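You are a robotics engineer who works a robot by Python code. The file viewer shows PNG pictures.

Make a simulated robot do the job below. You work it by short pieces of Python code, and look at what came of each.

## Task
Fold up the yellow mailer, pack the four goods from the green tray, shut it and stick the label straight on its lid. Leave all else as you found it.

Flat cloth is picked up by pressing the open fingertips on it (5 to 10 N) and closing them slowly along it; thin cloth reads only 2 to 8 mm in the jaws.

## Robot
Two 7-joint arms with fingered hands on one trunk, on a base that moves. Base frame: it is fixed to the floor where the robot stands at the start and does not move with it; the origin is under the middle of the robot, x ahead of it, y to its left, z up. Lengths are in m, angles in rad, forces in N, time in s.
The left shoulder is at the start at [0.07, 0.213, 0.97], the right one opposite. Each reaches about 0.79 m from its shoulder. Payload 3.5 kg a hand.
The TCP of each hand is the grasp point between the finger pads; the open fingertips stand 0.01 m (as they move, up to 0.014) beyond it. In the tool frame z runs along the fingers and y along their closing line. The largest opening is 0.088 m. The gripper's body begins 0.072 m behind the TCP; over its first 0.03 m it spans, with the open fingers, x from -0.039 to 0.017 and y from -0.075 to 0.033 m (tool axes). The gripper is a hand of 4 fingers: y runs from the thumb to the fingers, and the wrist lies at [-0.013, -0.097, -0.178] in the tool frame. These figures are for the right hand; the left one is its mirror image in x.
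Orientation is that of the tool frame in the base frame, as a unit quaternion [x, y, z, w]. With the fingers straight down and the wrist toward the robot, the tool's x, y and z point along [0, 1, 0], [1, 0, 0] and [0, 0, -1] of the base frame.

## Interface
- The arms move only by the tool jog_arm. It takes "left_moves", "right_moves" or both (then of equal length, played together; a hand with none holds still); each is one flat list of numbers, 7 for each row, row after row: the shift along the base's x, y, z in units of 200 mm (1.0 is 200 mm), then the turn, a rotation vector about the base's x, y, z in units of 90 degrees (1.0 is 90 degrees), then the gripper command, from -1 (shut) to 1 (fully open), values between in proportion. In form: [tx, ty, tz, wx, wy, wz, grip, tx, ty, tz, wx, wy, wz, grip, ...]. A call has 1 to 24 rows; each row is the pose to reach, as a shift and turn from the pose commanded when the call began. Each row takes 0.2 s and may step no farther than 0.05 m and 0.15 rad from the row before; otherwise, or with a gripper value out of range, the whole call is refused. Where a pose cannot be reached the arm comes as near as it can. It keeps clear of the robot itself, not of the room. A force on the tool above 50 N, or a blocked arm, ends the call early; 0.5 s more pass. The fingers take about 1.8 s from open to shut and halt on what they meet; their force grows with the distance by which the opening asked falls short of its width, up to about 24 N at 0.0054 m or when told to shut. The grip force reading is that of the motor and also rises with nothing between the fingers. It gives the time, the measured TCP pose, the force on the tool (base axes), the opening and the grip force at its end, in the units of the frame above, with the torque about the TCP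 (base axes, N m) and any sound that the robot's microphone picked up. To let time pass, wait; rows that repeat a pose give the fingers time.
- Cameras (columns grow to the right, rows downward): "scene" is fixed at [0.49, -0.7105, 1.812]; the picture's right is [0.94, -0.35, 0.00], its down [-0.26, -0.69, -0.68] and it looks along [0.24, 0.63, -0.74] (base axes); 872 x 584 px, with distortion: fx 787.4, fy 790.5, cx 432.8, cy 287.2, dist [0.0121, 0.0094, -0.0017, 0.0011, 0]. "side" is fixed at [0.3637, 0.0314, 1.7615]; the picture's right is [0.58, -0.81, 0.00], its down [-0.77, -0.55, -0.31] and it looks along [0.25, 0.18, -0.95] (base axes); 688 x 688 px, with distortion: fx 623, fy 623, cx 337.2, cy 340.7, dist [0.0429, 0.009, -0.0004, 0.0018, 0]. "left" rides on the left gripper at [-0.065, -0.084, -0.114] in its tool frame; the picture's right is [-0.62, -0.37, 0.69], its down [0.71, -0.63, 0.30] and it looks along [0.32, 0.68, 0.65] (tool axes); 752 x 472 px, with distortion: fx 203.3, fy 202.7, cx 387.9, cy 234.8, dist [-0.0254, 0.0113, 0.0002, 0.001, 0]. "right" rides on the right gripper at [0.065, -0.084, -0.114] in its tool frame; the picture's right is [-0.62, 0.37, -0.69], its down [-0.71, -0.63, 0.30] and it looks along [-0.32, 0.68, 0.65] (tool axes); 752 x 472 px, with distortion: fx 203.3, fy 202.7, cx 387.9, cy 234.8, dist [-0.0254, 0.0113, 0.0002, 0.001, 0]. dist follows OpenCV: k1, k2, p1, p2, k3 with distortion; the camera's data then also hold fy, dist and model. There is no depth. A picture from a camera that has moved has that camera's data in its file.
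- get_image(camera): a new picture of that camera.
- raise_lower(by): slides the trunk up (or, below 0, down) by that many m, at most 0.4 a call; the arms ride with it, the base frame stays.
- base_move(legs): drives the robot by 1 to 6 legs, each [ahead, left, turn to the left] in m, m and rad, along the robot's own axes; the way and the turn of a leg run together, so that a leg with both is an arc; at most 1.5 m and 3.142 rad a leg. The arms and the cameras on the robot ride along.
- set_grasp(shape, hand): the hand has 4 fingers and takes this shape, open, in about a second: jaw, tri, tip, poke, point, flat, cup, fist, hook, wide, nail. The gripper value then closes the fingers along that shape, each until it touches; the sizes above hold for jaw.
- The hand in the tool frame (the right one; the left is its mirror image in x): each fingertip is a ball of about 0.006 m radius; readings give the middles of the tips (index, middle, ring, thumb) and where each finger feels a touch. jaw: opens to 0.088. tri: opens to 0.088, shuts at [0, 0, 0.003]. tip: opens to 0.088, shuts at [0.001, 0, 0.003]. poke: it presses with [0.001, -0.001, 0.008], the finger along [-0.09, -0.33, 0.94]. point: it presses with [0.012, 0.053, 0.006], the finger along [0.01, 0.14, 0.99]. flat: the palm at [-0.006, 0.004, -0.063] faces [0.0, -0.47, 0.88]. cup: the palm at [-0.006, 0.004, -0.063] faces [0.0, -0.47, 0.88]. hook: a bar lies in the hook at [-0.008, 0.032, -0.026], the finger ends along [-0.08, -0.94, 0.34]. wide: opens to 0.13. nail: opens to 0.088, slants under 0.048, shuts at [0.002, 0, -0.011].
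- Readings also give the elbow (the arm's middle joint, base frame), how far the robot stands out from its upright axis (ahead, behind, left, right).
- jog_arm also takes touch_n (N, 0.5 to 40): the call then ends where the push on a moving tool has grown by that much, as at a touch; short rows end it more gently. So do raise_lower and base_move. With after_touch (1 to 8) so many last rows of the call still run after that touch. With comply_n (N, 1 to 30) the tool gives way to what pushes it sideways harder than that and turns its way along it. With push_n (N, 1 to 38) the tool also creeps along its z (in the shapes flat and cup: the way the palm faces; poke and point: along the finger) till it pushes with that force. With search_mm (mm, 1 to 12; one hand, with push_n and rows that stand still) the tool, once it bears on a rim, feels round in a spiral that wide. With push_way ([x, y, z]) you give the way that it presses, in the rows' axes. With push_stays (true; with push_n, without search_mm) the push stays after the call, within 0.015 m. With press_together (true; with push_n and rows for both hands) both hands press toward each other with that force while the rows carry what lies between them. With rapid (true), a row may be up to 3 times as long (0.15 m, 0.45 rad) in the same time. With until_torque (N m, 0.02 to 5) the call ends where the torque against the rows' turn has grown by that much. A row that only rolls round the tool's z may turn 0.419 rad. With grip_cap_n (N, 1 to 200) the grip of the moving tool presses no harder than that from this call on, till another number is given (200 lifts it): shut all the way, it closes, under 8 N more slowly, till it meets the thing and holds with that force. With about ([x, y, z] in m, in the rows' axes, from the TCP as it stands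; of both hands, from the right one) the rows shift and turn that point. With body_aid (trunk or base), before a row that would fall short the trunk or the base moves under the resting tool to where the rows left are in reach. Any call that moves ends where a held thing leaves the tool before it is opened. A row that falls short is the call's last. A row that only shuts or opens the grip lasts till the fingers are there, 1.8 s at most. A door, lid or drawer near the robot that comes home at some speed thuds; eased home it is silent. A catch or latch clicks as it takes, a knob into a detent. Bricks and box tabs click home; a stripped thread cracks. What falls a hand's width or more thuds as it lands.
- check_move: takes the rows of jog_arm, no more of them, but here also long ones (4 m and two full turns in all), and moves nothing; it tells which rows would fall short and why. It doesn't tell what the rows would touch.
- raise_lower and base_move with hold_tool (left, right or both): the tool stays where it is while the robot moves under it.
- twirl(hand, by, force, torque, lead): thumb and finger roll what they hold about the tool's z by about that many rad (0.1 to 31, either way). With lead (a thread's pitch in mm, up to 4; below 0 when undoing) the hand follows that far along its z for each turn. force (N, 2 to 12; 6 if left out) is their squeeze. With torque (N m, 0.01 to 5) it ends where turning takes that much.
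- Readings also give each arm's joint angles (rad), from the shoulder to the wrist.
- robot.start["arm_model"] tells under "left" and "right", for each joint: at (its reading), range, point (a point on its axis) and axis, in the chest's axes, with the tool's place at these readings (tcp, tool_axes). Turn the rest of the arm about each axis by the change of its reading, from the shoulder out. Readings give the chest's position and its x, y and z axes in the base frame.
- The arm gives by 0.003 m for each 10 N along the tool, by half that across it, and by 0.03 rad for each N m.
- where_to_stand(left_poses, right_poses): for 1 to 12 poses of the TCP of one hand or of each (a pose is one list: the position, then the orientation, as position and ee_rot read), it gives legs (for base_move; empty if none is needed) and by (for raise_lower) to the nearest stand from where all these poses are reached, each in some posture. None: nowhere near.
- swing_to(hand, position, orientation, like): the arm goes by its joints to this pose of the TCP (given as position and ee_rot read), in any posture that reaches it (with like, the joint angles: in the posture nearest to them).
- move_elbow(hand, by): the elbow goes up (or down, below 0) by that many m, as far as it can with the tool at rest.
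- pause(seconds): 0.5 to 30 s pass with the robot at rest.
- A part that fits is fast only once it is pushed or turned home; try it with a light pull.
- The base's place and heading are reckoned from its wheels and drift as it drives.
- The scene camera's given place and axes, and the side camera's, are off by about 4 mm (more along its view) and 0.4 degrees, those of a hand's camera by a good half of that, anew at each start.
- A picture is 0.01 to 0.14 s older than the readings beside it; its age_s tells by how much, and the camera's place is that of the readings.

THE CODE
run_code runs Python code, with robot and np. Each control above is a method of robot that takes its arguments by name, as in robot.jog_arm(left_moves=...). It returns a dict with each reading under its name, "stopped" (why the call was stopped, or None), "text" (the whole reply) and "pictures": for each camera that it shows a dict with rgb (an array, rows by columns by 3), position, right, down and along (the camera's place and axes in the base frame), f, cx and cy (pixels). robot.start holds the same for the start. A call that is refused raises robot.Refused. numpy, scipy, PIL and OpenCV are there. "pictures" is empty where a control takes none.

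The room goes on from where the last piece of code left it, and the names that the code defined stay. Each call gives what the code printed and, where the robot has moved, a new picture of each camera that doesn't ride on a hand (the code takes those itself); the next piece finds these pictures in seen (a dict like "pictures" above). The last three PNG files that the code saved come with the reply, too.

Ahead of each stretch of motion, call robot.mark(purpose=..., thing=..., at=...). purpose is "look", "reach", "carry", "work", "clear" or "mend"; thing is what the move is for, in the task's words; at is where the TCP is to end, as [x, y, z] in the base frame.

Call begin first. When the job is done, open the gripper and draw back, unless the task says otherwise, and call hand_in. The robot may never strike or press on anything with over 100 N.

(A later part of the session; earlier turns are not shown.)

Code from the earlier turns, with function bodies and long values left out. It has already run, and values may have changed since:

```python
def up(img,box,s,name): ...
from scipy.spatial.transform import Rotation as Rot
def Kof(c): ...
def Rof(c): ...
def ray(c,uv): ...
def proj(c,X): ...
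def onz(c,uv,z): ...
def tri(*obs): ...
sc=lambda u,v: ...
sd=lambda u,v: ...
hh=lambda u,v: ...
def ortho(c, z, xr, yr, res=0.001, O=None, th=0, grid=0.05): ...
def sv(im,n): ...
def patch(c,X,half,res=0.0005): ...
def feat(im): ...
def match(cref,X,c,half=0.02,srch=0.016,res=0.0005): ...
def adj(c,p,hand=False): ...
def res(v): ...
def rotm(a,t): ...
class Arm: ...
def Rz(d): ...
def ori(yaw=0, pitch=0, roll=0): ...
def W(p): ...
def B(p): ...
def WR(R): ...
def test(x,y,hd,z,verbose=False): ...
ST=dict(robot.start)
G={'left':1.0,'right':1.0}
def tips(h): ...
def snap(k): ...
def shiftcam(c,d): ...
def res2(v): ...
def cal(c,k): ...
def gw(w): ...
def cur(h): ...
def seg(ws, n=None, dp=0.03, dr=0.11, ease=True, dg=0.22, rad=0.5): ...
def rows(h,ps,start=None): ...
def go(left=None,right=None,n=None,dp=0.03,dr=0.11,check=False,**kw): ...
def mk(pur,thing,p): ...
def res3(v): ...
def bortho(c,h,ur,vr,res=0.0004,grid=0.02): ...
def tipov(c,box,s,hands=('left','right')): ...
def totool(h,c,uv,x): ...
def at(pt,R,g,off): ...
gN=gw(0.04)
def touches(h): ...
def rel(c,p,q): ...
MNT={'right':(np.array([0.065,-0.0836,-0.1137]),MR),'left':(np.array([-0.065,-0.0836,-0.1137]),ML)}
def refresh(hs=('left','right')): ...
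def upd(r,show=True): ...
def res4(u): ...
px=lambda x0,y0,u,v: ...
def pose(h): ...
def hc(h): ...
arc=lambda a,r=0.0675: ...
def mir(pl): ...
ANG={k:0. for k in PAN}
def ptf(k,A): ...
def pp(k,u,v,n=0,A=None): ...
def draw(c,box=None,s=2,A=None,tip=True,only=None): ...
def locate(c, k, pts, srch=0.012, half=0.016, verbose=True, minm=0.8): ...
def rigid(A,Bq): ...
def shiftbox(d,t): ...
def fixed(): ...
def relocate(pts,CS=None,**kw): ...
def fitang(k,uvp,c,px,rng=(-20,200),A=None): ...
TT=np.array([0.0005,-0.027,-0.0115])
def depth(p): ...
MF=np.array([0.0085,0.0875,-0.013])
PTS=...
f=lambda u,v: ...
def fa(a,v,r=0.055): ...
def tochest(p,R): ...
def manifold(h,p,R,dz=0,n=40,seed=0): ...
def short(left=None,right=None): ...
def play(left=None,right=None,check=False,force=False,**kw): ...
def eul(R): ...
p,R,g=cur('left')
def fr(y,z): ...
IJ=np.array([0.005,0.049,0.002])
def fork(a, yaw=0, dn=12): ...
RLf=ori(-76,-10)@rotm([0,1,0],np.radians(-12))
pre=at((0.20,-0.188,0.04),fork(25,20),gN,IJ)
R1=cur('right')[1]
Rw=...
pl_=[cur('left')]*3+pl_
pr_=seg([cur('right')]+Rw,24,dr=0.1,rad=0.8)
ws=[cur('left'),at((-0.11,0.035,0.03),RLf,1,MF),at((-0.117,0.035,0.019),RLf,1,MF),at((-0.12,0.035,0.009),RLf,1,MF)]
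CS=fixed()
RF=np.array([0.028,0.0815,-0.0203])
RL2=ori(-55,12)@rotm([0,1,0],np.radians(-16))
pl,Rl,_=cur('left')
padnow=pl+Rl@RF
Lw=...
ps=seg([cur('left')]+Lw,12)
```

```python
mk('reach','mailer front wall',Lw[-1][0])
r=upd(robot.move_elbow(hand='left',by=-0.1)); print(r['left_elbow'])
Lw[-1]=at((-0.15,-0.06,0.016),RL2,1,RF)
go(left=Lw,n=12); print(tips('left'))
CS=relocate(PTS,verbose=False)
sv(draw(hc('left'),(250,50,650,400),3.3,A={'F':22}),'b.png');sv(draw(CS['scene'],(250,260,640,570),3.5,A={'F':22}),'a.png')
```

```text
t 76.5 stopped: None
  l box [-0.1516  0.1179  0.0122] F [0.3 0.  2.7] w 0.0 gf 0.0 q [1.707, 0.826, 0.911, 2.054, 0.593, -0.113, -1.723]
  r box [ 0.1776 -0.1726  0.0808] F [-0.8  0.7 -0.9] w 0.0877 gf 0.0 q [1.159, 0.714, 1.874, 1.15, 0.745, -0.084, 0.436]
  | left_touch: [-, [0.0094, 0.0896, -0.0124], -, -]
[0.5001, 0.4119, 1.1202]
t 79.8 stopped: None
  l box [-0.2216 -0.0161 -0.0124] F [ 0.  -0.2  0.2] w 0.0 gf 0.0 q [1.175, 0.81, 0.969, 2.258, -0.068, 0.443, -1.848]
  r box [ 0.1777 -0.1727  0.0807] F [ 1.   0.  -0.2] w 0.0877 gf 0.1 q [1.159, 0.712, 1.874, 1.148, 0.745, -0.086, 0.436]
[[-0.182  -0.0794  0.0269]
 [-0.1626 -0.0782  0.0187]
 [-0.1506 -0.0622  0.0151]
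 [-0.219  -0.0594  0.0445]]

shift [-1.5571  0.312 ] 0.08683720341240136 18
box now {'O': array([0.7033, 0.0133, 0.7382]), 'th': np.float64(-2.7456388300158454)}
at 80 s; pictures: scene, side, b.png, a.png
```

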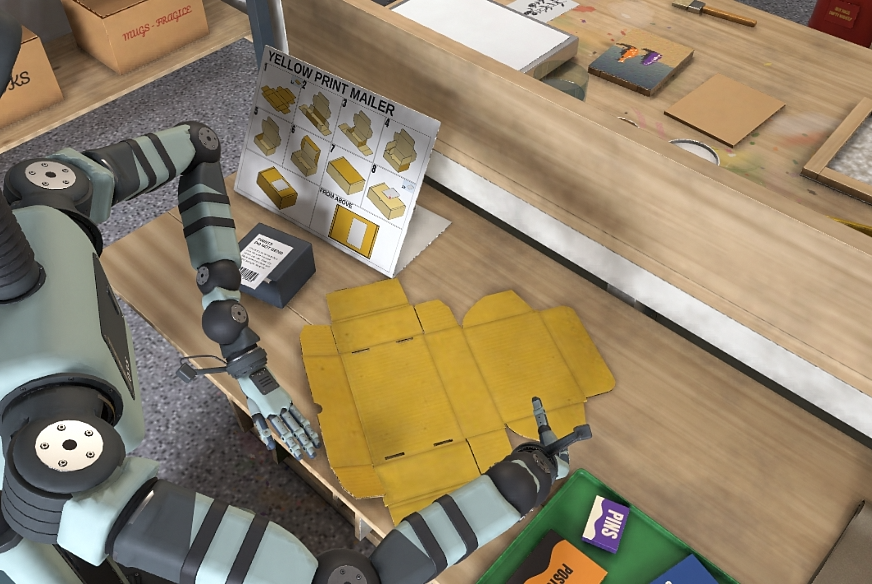

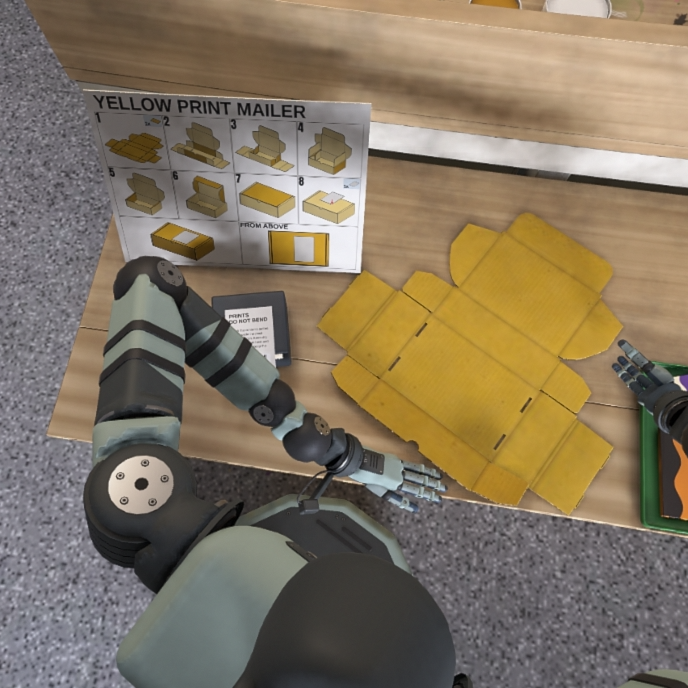

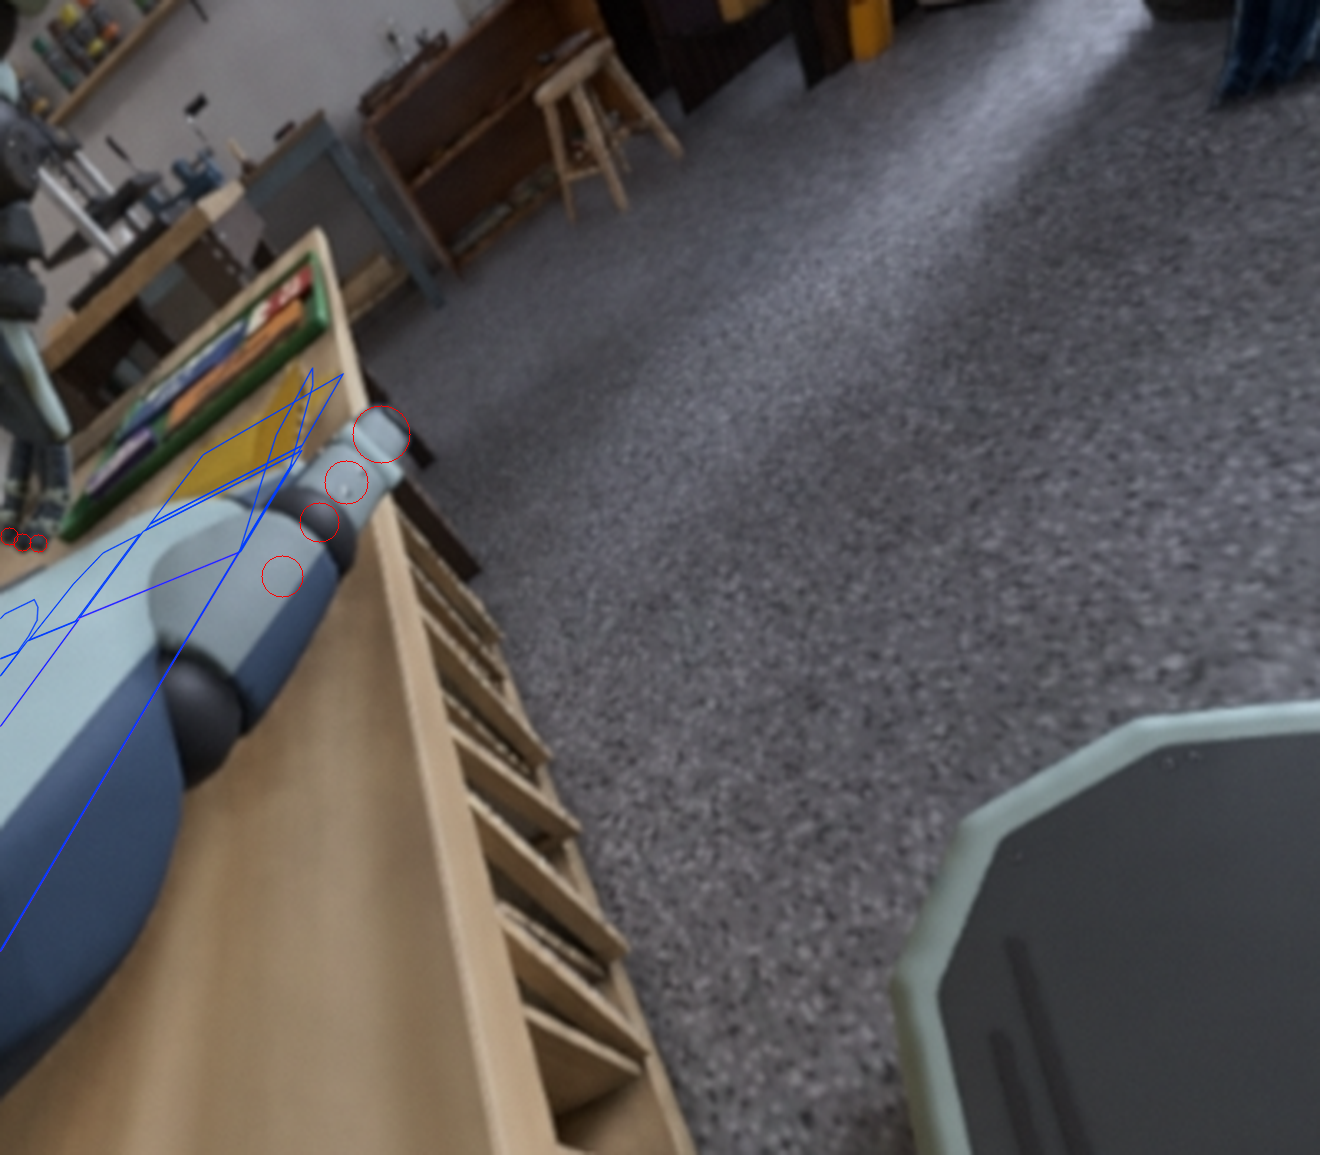

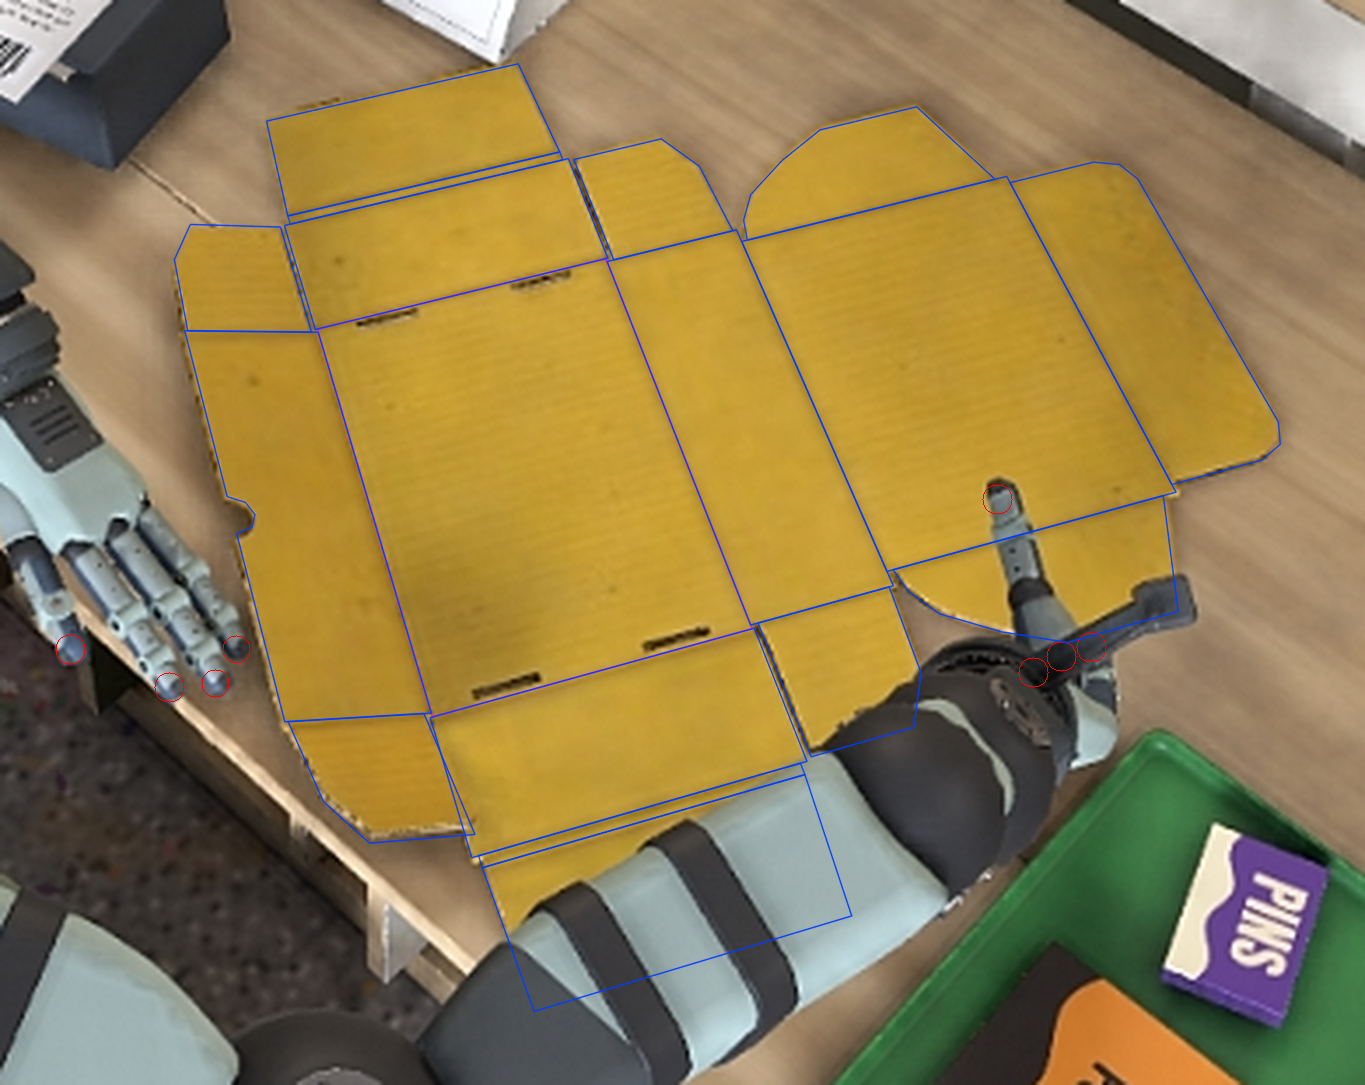

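```python
ANG['F']=22; ANG['eFR']=13
Lw=[at((-0.138,-0.074,0.009),RL2,1,RF),at((-0.121,-0.092,0.009),RL2,1,RF),at((-0.119,-0.092,0.03),RL2,1,RF),at((-0.110,-0.09,0.07),RL2,1,RF),at((-0.096,-0.087,0.112),RL2,1,RF)]
ps=seg([cur('left')]+Lw,16,dp=0.01,rad=0.3)
mk('work','yellow mailer',ps[-1][0])
play(left=ps); print(tips('left'))
CS=fixed()
sv(draw(hc('right'),None,2),'b.png');sv(draw(CS['scene'],(250,230,660,570),3.5),'a.png');sv(draw(CS['side'],(300,190,688,540),3.5),'c.png')
```

```text
t 83.5 stopped: None
  l box [-0.1673 -0.0422  0.0828] F [-0.2 -0.9  0.1] w 0.0 gf 0.0 q [1.52, 0.73, 1.114, 2.332, 0.257, 0.419, -1.365]
  r box [ 0.1789 -0.1733  0.0807] F [0.1 0.1 0.2] w 0.0877 gf 0.1 q [1.159, 0.712, 1.874, 1.15, 0.745, -0.084, 0.436]
[[-0.128  -0.1056  0.1223]
 [-0.1086 -0.1044  0.1141]
 [-0.0972 -0.087   0.1109]
 [-0.1651 -0.0855  0.1396]]
at 83 s; pictures: scene, side, b.png, a.png, c.png
```

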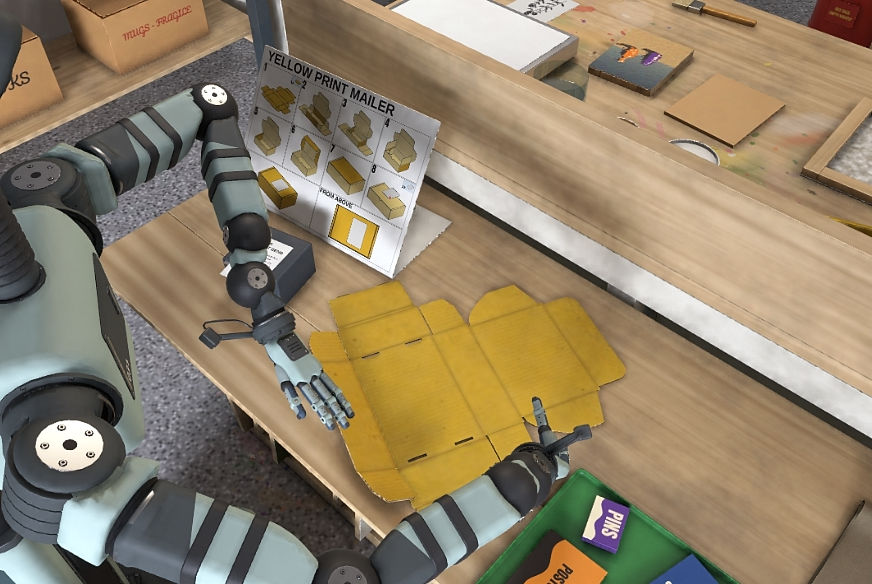

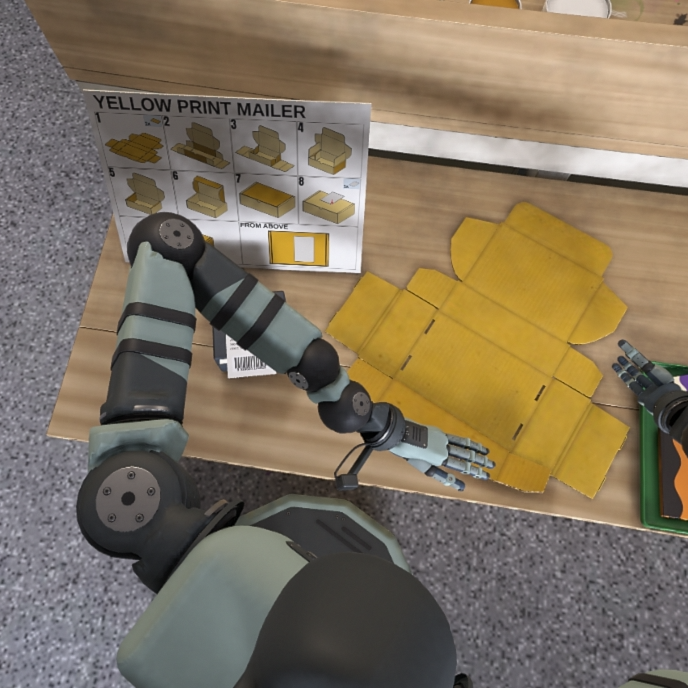

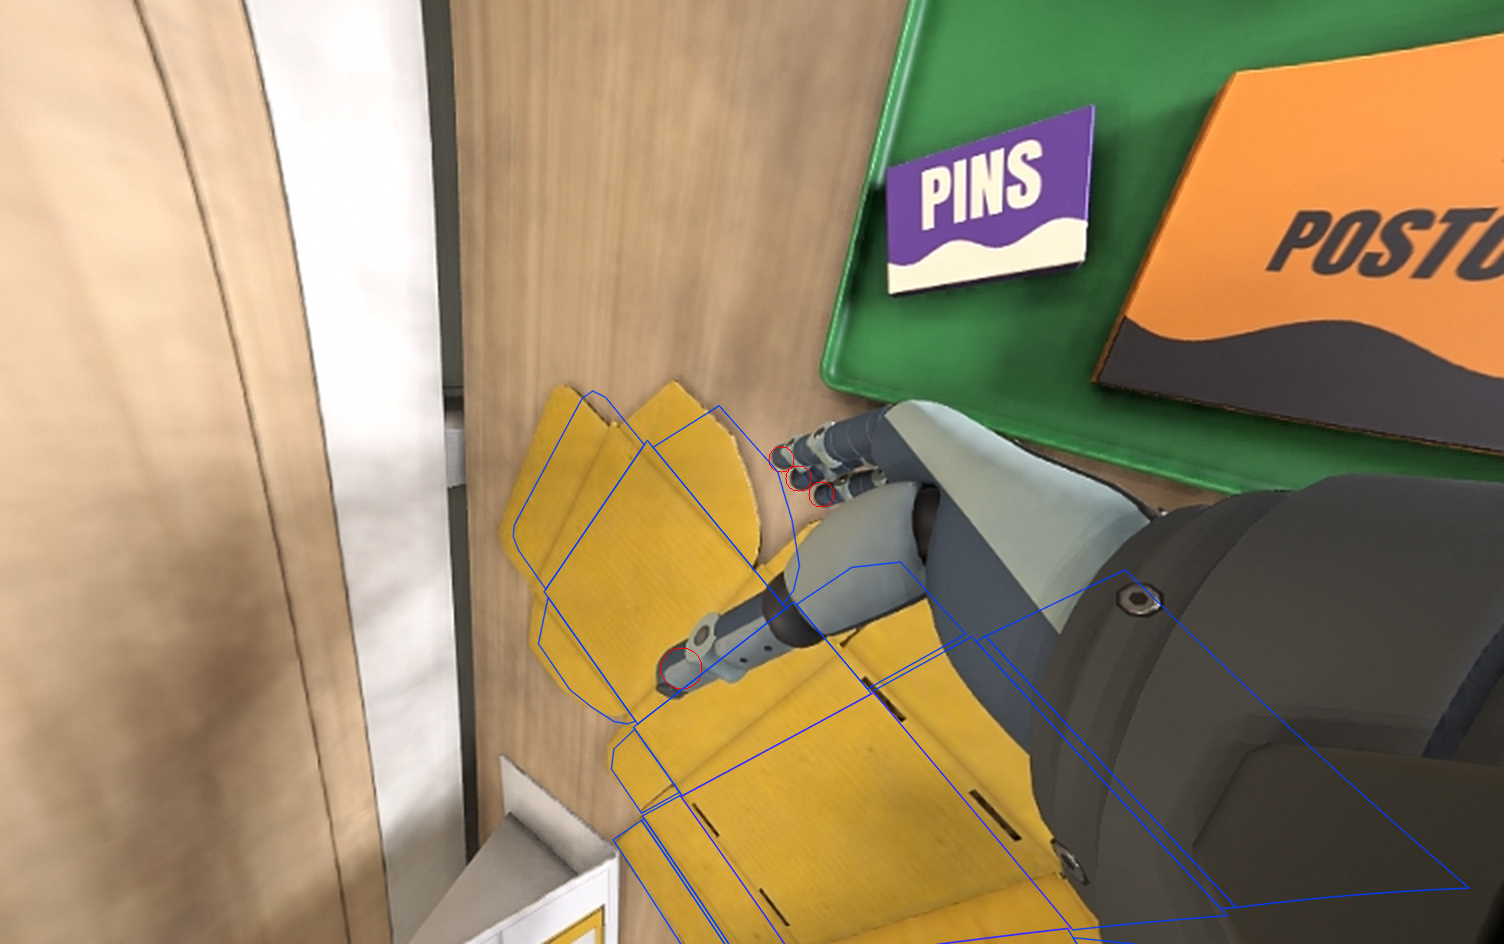

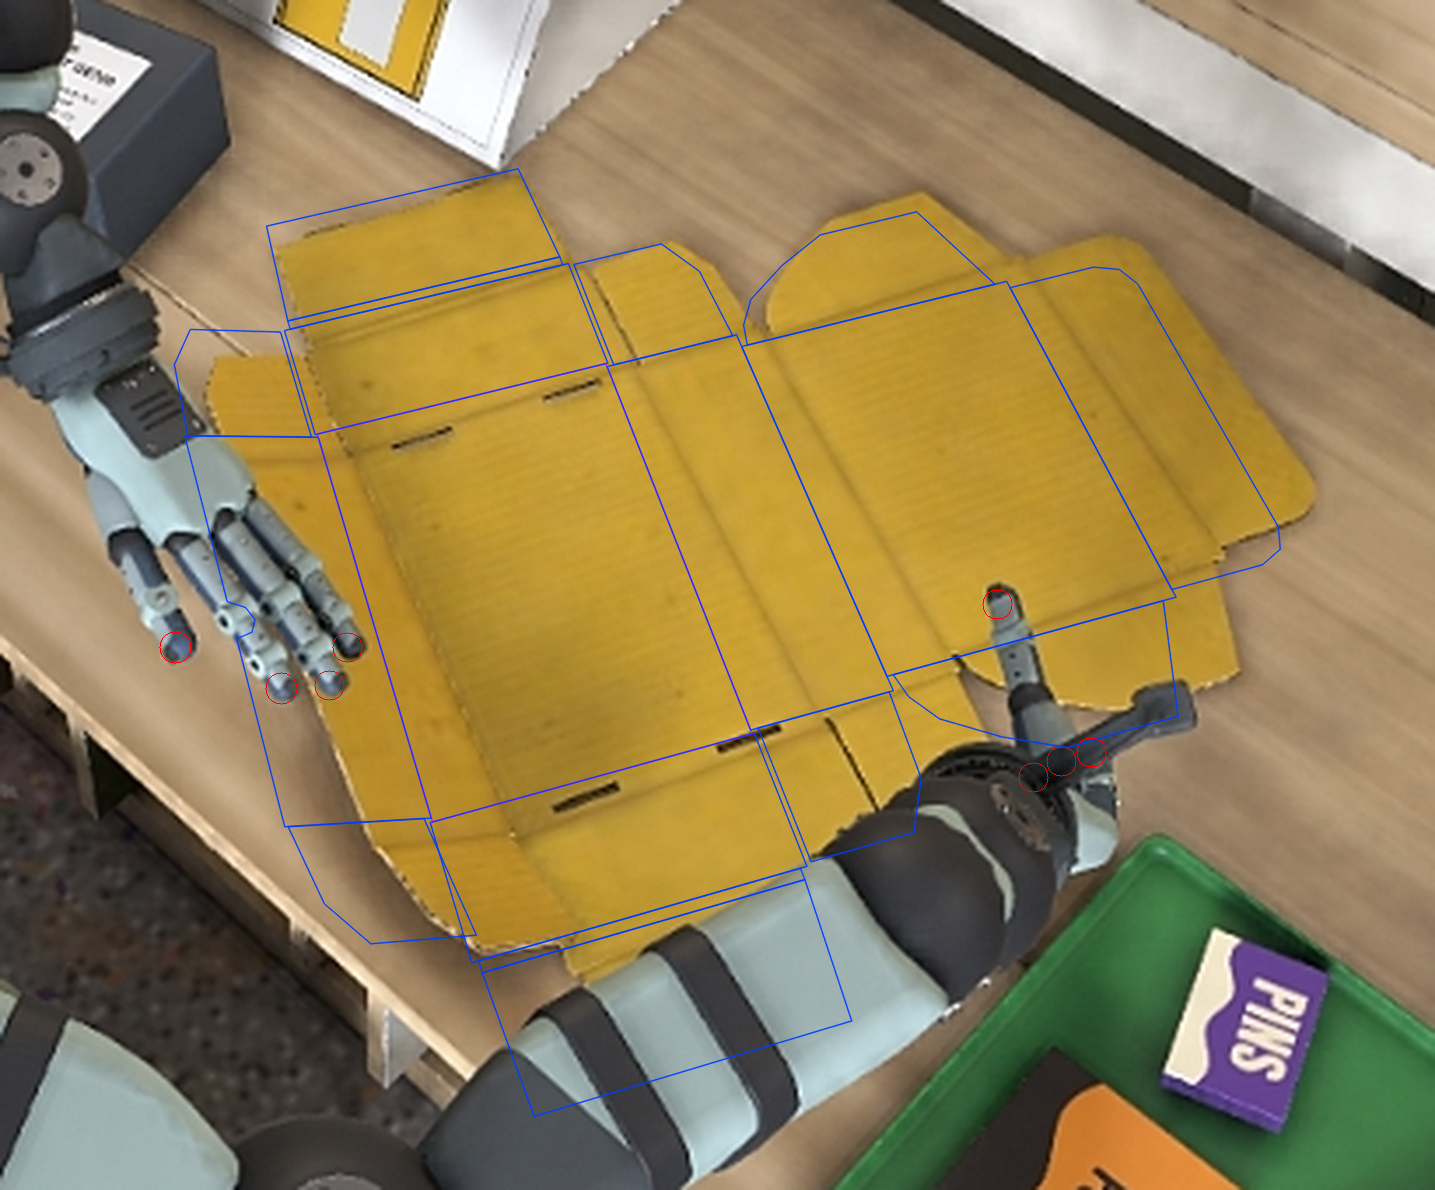

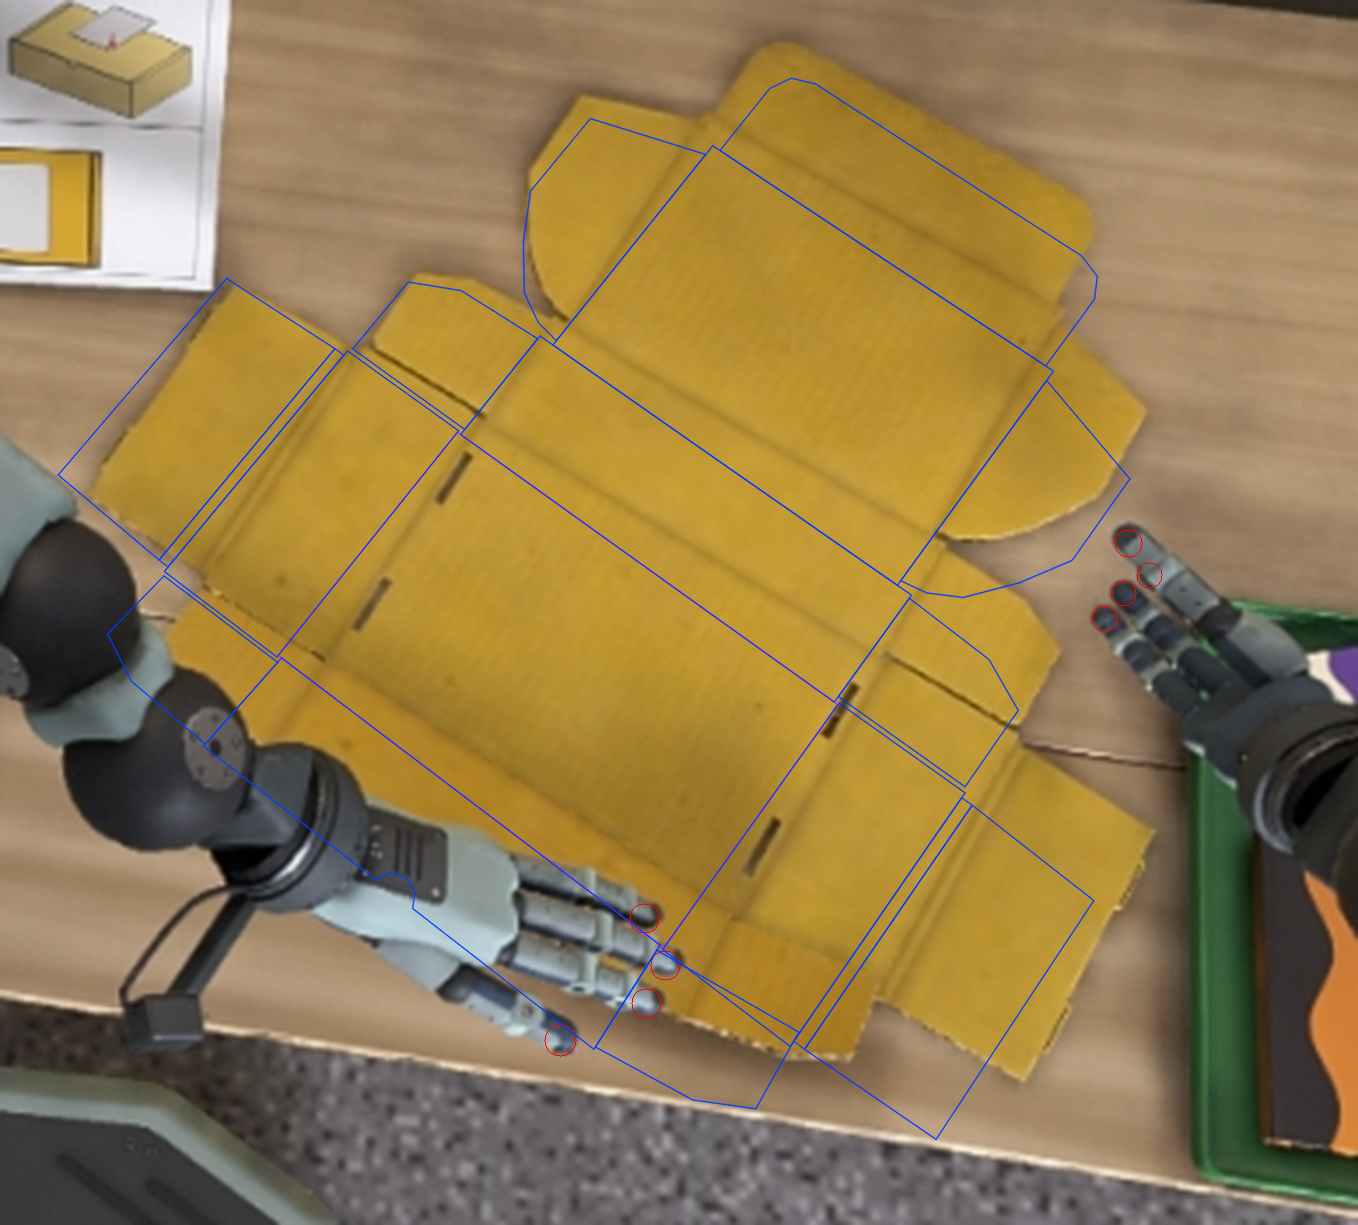

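```python
BX=dict(O=np.array([0.728,0.008,0.7382]),th=2.0)
CS=relocate(PTS,srch=0.02,verbose=False); CS=relocate(PTS,CS,verbose=False)
sv(draw(CS['scene'],(250,260,660,570),3.5),'a.png')
def TJ(w): return np.array([0,-(w/2+0.0065),0.002])   # thumb centre, jaw
gL=gw(0.022); TL=TJ(0.022)
Rw=[((0.12,-0.16,0.11),fork(45,20,25),0.6),((0.035,-0.07,0.075),ori(72,10),0.0),((0.025,-0.04,0.02),ori(70,0),gw(0.035))]
Lw=[at((-0.16,0.02,0.05),ori(-32,18),gL,TL),at((-0.15,0.04,0.012),ori(-30,24),gL,TL)]
go(left=Lw,right=Rw,check=True)
```

```text
shift [-2.5748 -6.4948] 0.13620668488202148 19
box now {'O': array([0.7257, 0.0014, 0.7382]), 'th': np.float64(2.1362066848820214)}

shift [-0.1022  0.1011] -0.018160376823985653 19
box now {'O': array([0.7255, 0.0015, 0.7382]), 'th': np.float64(2.1180463080580356)}
in reach
at 83 s; pictures: scene, side, a.png
```

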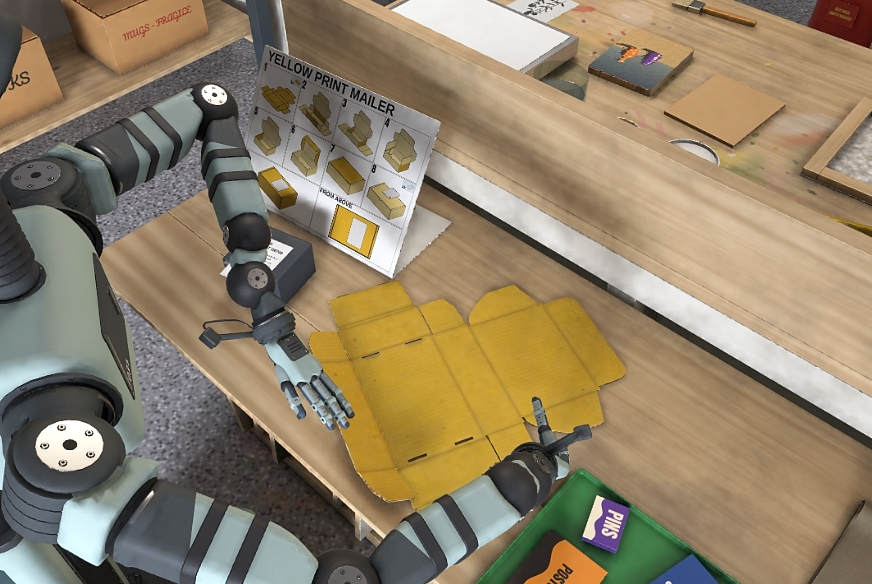

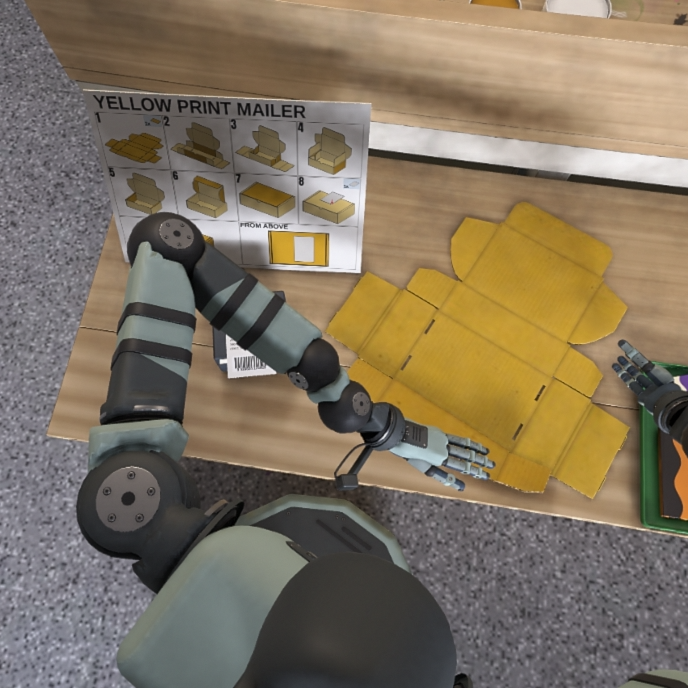

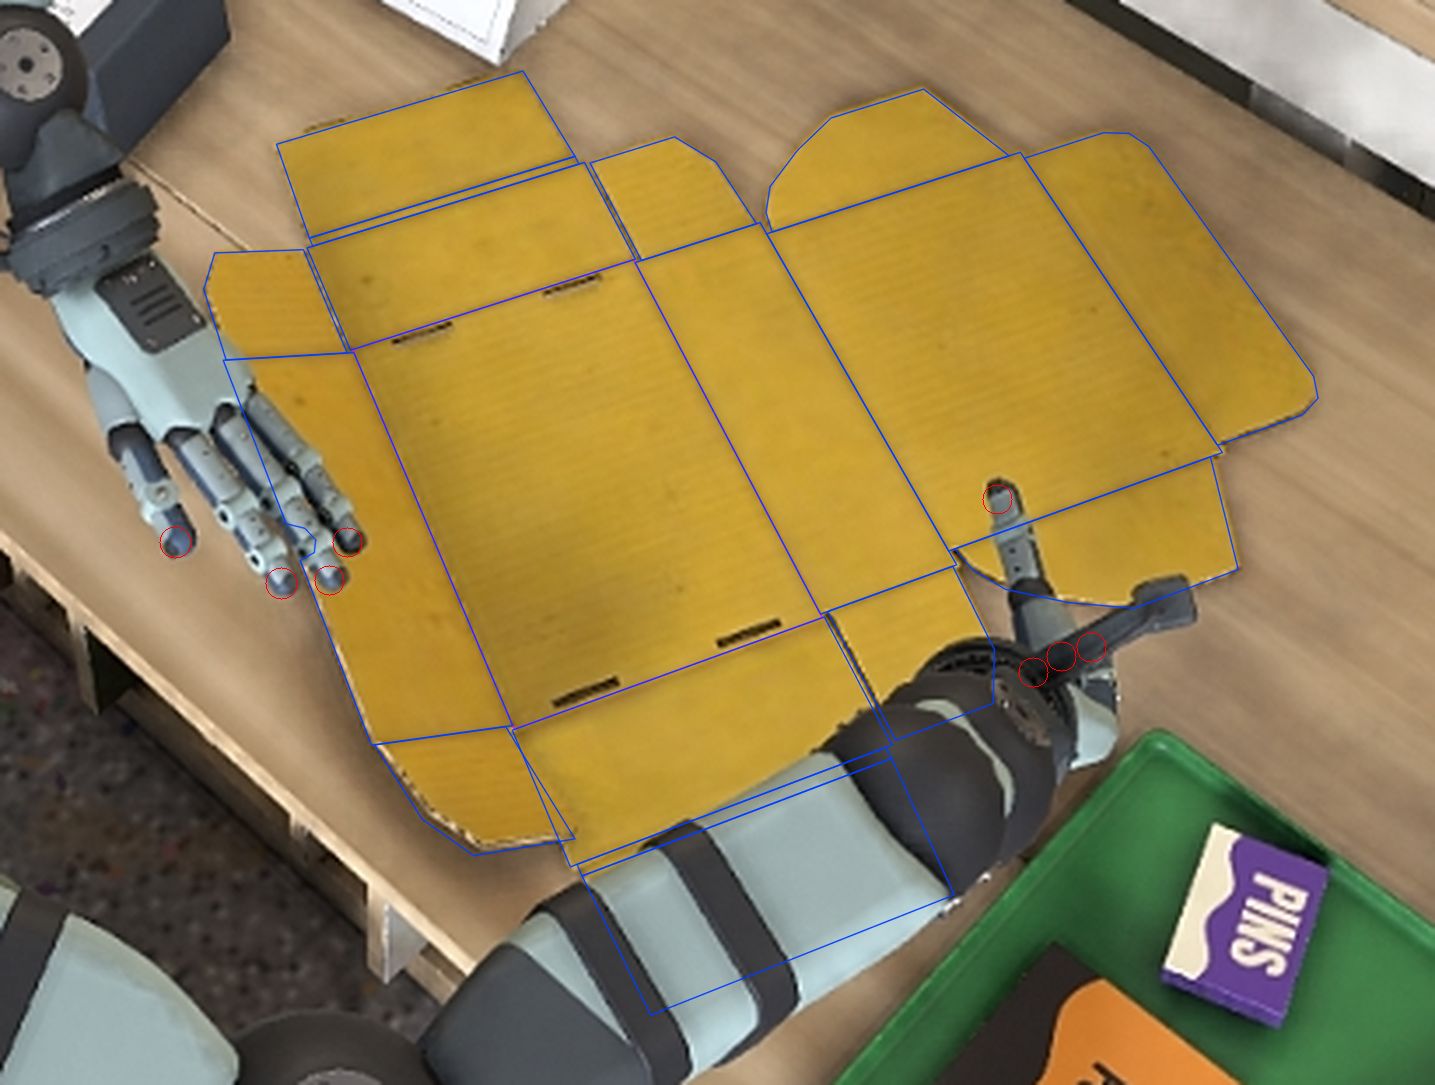

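```python
r=upd(robot.set_grasp(shape='jaw',hand='left'),False); G['left']=1.0
g45=gw(0.045)
Lw=[at((-0.165,0.02,0.06),ori(-32,18),g45,TJ(0.045)),at((-0.152,0.04,0.013),ori(-30,24),g45,TJ(0.045))]
Rw[-1]=((0.025,-0.04,0.017),ori(70,0),gw(0.035))
mk('reach','mailer front wall',Lw[-1][0])
go(left=Lw,right=Rw)
p,R,g=cur('right'); play(right=[(p,R,g)]*5,push_n=18,push_stays=True)
print(tips('left'),tips('right'))
sv(draw(hc('left'),(250,50,650,400),3.3),'b.png')
```

```text
Traceback (most recent call last):
  File "code57", line 7, in <module>
    go(left=Lw,right=Rw)
    ~~^^^^^^^^^^^^^^^^^^
  File "code12", line 43, in go
    return play(check=check,**{h:seg(v,n,dp=dp,dr=dr) for h,v in w.items()},**kw)
  File "code45", line 13, in play
    return _play(left=left,right=right,**kw)
  File "code12", line 36, in play
    r=upd(robot.jog_arm(**a,**kw),show)
          ~~~~~~~~~~~~~^^^^^^^^^^
Refused: row 8 steps farther than a row can; nothing moved
at 85 s; pictures: scene, side
```

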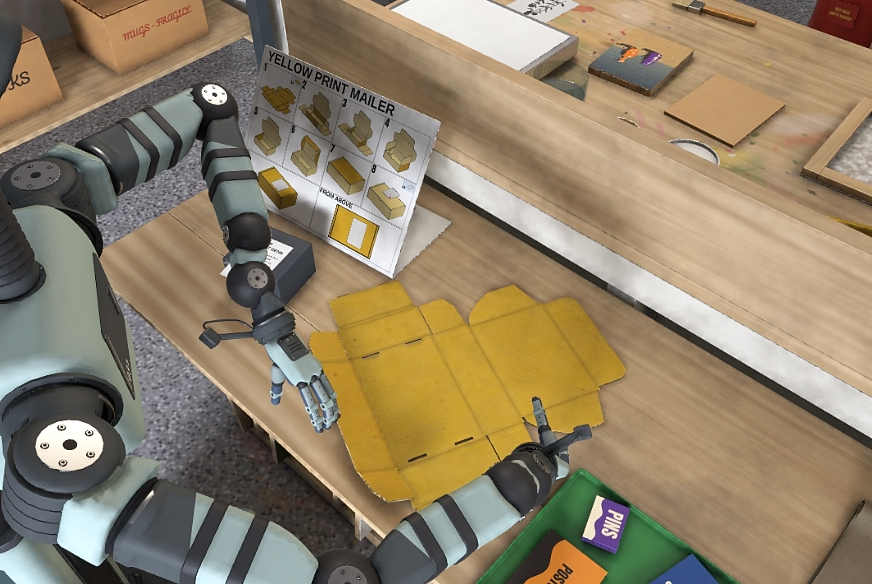

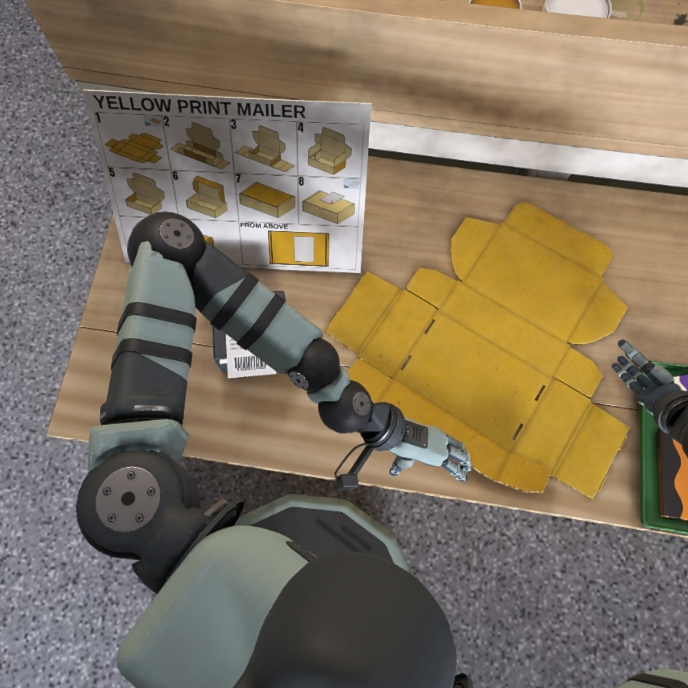

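```python
def run(left=None,right=None,show=True,**kw):
    n=max(len(x) for x in(left,right) if x); d={h:list(x)+[x[-1]]*(n-len(x)) for h,x in(('left',left),('right',right)) if x}
    k=int(np.ceil(n/24)); m=int(np.ceil(n/k))
    if k>1:
        idx=sorted(set(np.linspace(0,n-1,24).round().astype(int))); s=short(**{h:[v[i] for i in idx] for h,v in d.items()})
        if s: raise RuntimeError(s)
    st={}
    for i in range(0,n,m):
        r=play(**{h:v[i:i+m] for h,v in d.items()},start=st,show=show and i+m>=n,**kw)
        st={h:v[min(n,i+m)-1] for h,v in d.items()}
        if r['stopped'] or 'out of reach' in r['text']: print('!!',r['stopped'],[l for l in r['text'].split('\n') if 'out of reach' in l]); break
    return r
def go(left=None,right=None,n=None,dp=0.035,dr=0.125,check=False,rad=0.6,**kw):
    w={h:[cur(h)]+list(x) for h,x in(('left',left),('right',right)) if x}
    n0=max(len(seg(v,dp=dp,dr=dr)) for v in w.values()); n=max(n or 0,n0)
    d={h:seg(v,n,dp=dp,dr=dr,rad=rad) for h,v in w.items()}
    if check:
        idx=sorted(set(np.linspace(0,n-1,24).round().astype(int))); s=short(**{h:[v[i] for i in idx] for h,v in d.items()}); print(n,'rows',s or 'in reach'); return
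    return run(**d,**kw)
go(left=Lw,right=Rw)
p,R,g=cur('right'); play(right=[(p,R,g)]*5,push_n=18,push_stays=True)
print(tips('left'),tips('right'))
sv(draw(hc('left'),(250,50,650,400),3.3),'b.png')
```

```text
t 94.4 stopped: None
  l box [-0.1301  0.027   0.027 ] F [-1.2  0.4  1. ] w 0.0446 gf 0.0 q [1.88, -0.332, 0.293, 2.286, 0.176, 1.482, -0.03]
  r box [ 0.0261 -0.0397  0.0171] F [-0.1 -0.4  0. ] w 0.0362 gf 0.0 q [1.522, 0.436, 1.166, 1.374, 0.508, -0.215, -1.796]
t 95.9 stopped: None
  l box [-0.1302  0.0255  0.0276] F [0.5 0.3 0.9] w 0.0446 gf 0.1 q [1.878, -0.337, 0.29, 2.283, 0.176, 1.477, -0.023]
  r box [ 0.0263 -0.0418  0.0108] F [-1.9 -6.3 20.3] w 0.0329 gf 0.0 q [1.513, 0.415, 1.15, 1.339, 0.504, -0.22, -1.798]
  | left_mean force: [-0.19, 0.04, -0.28]
  | right_mean force: [-1.19, -2.27, 13.13]
  | right_still pressing with: 18
  | right_touch: [-, -, -, [0.0039, -0.0249, 0.0084]]
[[-0.1097  0.0076  0.0358]
 [-0.1015  0.019   0.0368]
 [-0.096   0.0324  0.0402]
 [-0.1523  0.0384  0.0136]] [[ 0.0264 -0.0253  0.0088]
 [ 0.0415 -0.026   0.0085]
 [ 0.0557 -0.027   0.0106]
 [ 0.0174 -0.0629  0.0084]]
at 96 s; pictures: scene, side, b.png
```

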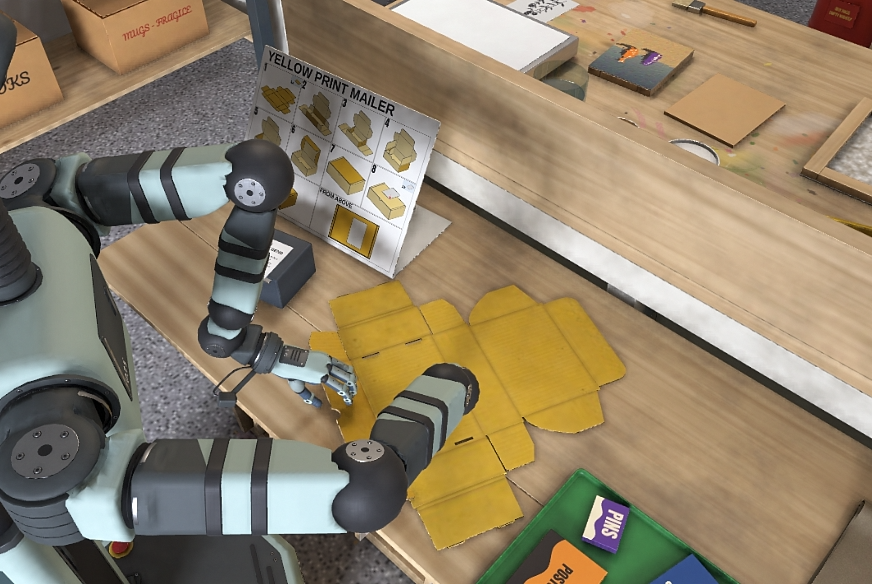

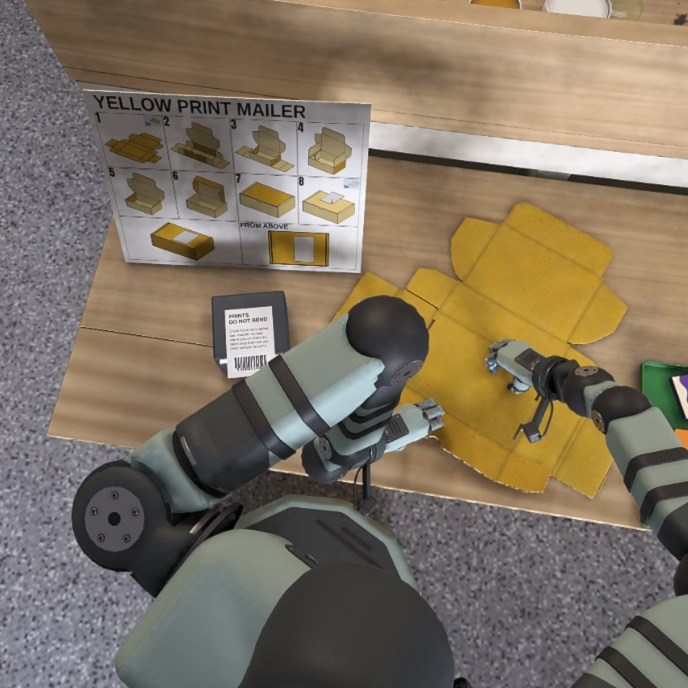

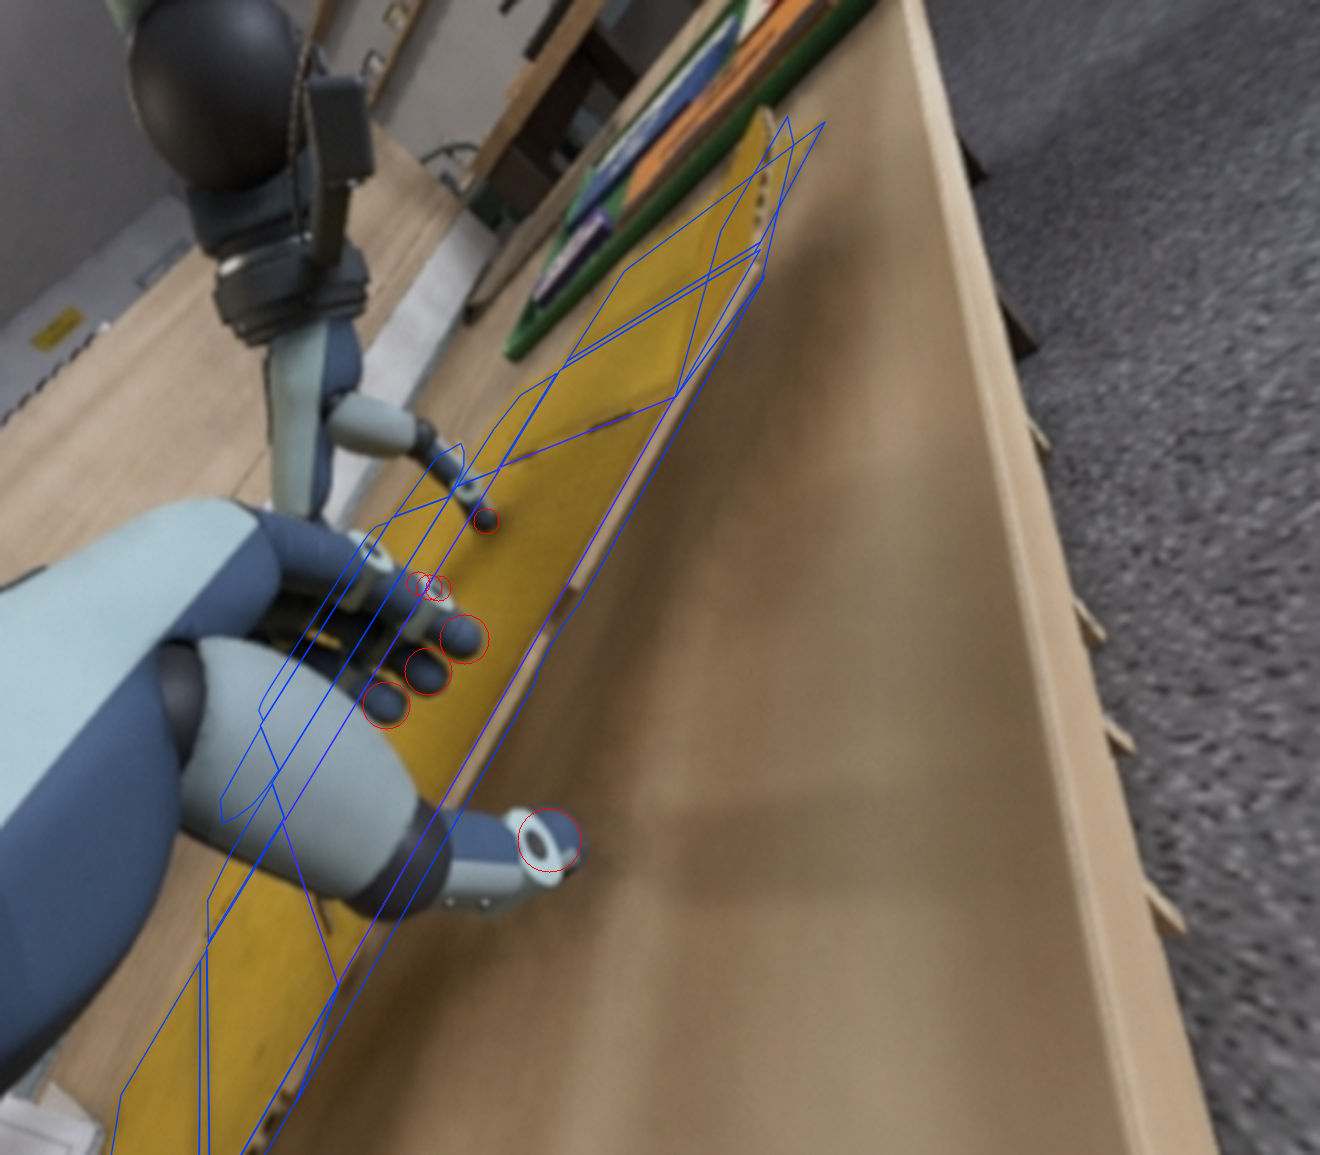

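```python
def fw_(a,w,pt,v=0.028,r=0.057,yaw=-30): return at(fa(a,v,r),ori(yaw,pt),gw(w),TJ(w))
ws=[cur('left'),at((-0.137,0.033,0.0105),ori(-30,24),g45,TJ(0.045)),fw_(22,0.045,24,r=0.061),fw_(40,0.04,18,r=0.059),fw_(60,0.033,10),fw_(80,0.026,3),fw_(100,0.022,0),fw_(117,0.022,0,r=0.056)]
ps=seg(ws,20,dp=0.01,ease=False,rad=0.3); ps+=[ps[-1]]*4
mk('work','mailer front wall',ps[-1][0])
play(left=ps); print(tips('left'),tips('right'))
CS=relocate(PTS,verbose=False)
sv(draw(hc('left'),(200,20,650,400),3,A={'F':125}),'b.png');sv(draw(hc('right'),(100,20,650,472),2.5,A={'F':125}),'c.png')
```

```text
t 101.7 stopped: None
  l box [-0.0367  0.0222  0.0543] F [-10.6   3.2   4.3] w 0.0223 gf 0.1 q [2.147, -0.129, 0.379, 1.953, 0.108, 0.421, -0.232]
  r box [ 0.0294 -0.0372  0.0157] F [ 4.4 -0.7 19.3] w 0.0348 gf 0.0 q [1.517, 0.408, 1.152, 1.333, 0.499, -0.222, -1.799]
  | left_mean force: [-9.82, 0.58, 5.93]
  | left_touch: [-, -, -, [0.0035, -0.014, 0.0043]]
  | right_mean force: [2.8, -0.77, 19.44]
  | right_still pressing with: 18
  | right_touch: [-, -, -, [0.0006, -0.0256, 0.0107]]
[[-0.0244  0.0096  0.0516]
 [-0.0175  0.0213  0.0502]
 [-0.0101  0.034   0.0541]
 [-0.052   0.0323  0.0529]] [[ 0.0325 -0.0131  0.0122]
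 [ 0.0457 -0.0172  0.0123]
 [ 0.0587 -0.0224  0.0159]
 [ 0.0236 -0.0599  0.0133]]

shift [8.4549 0.4657] -2.066331474966872 13
box now {'O': array([0.734 , 0.0023, 0.7382]), 'th': np.float64(0.05171483309116365)}
at 102 s; pictures: scene, side, b.png, c.png
```

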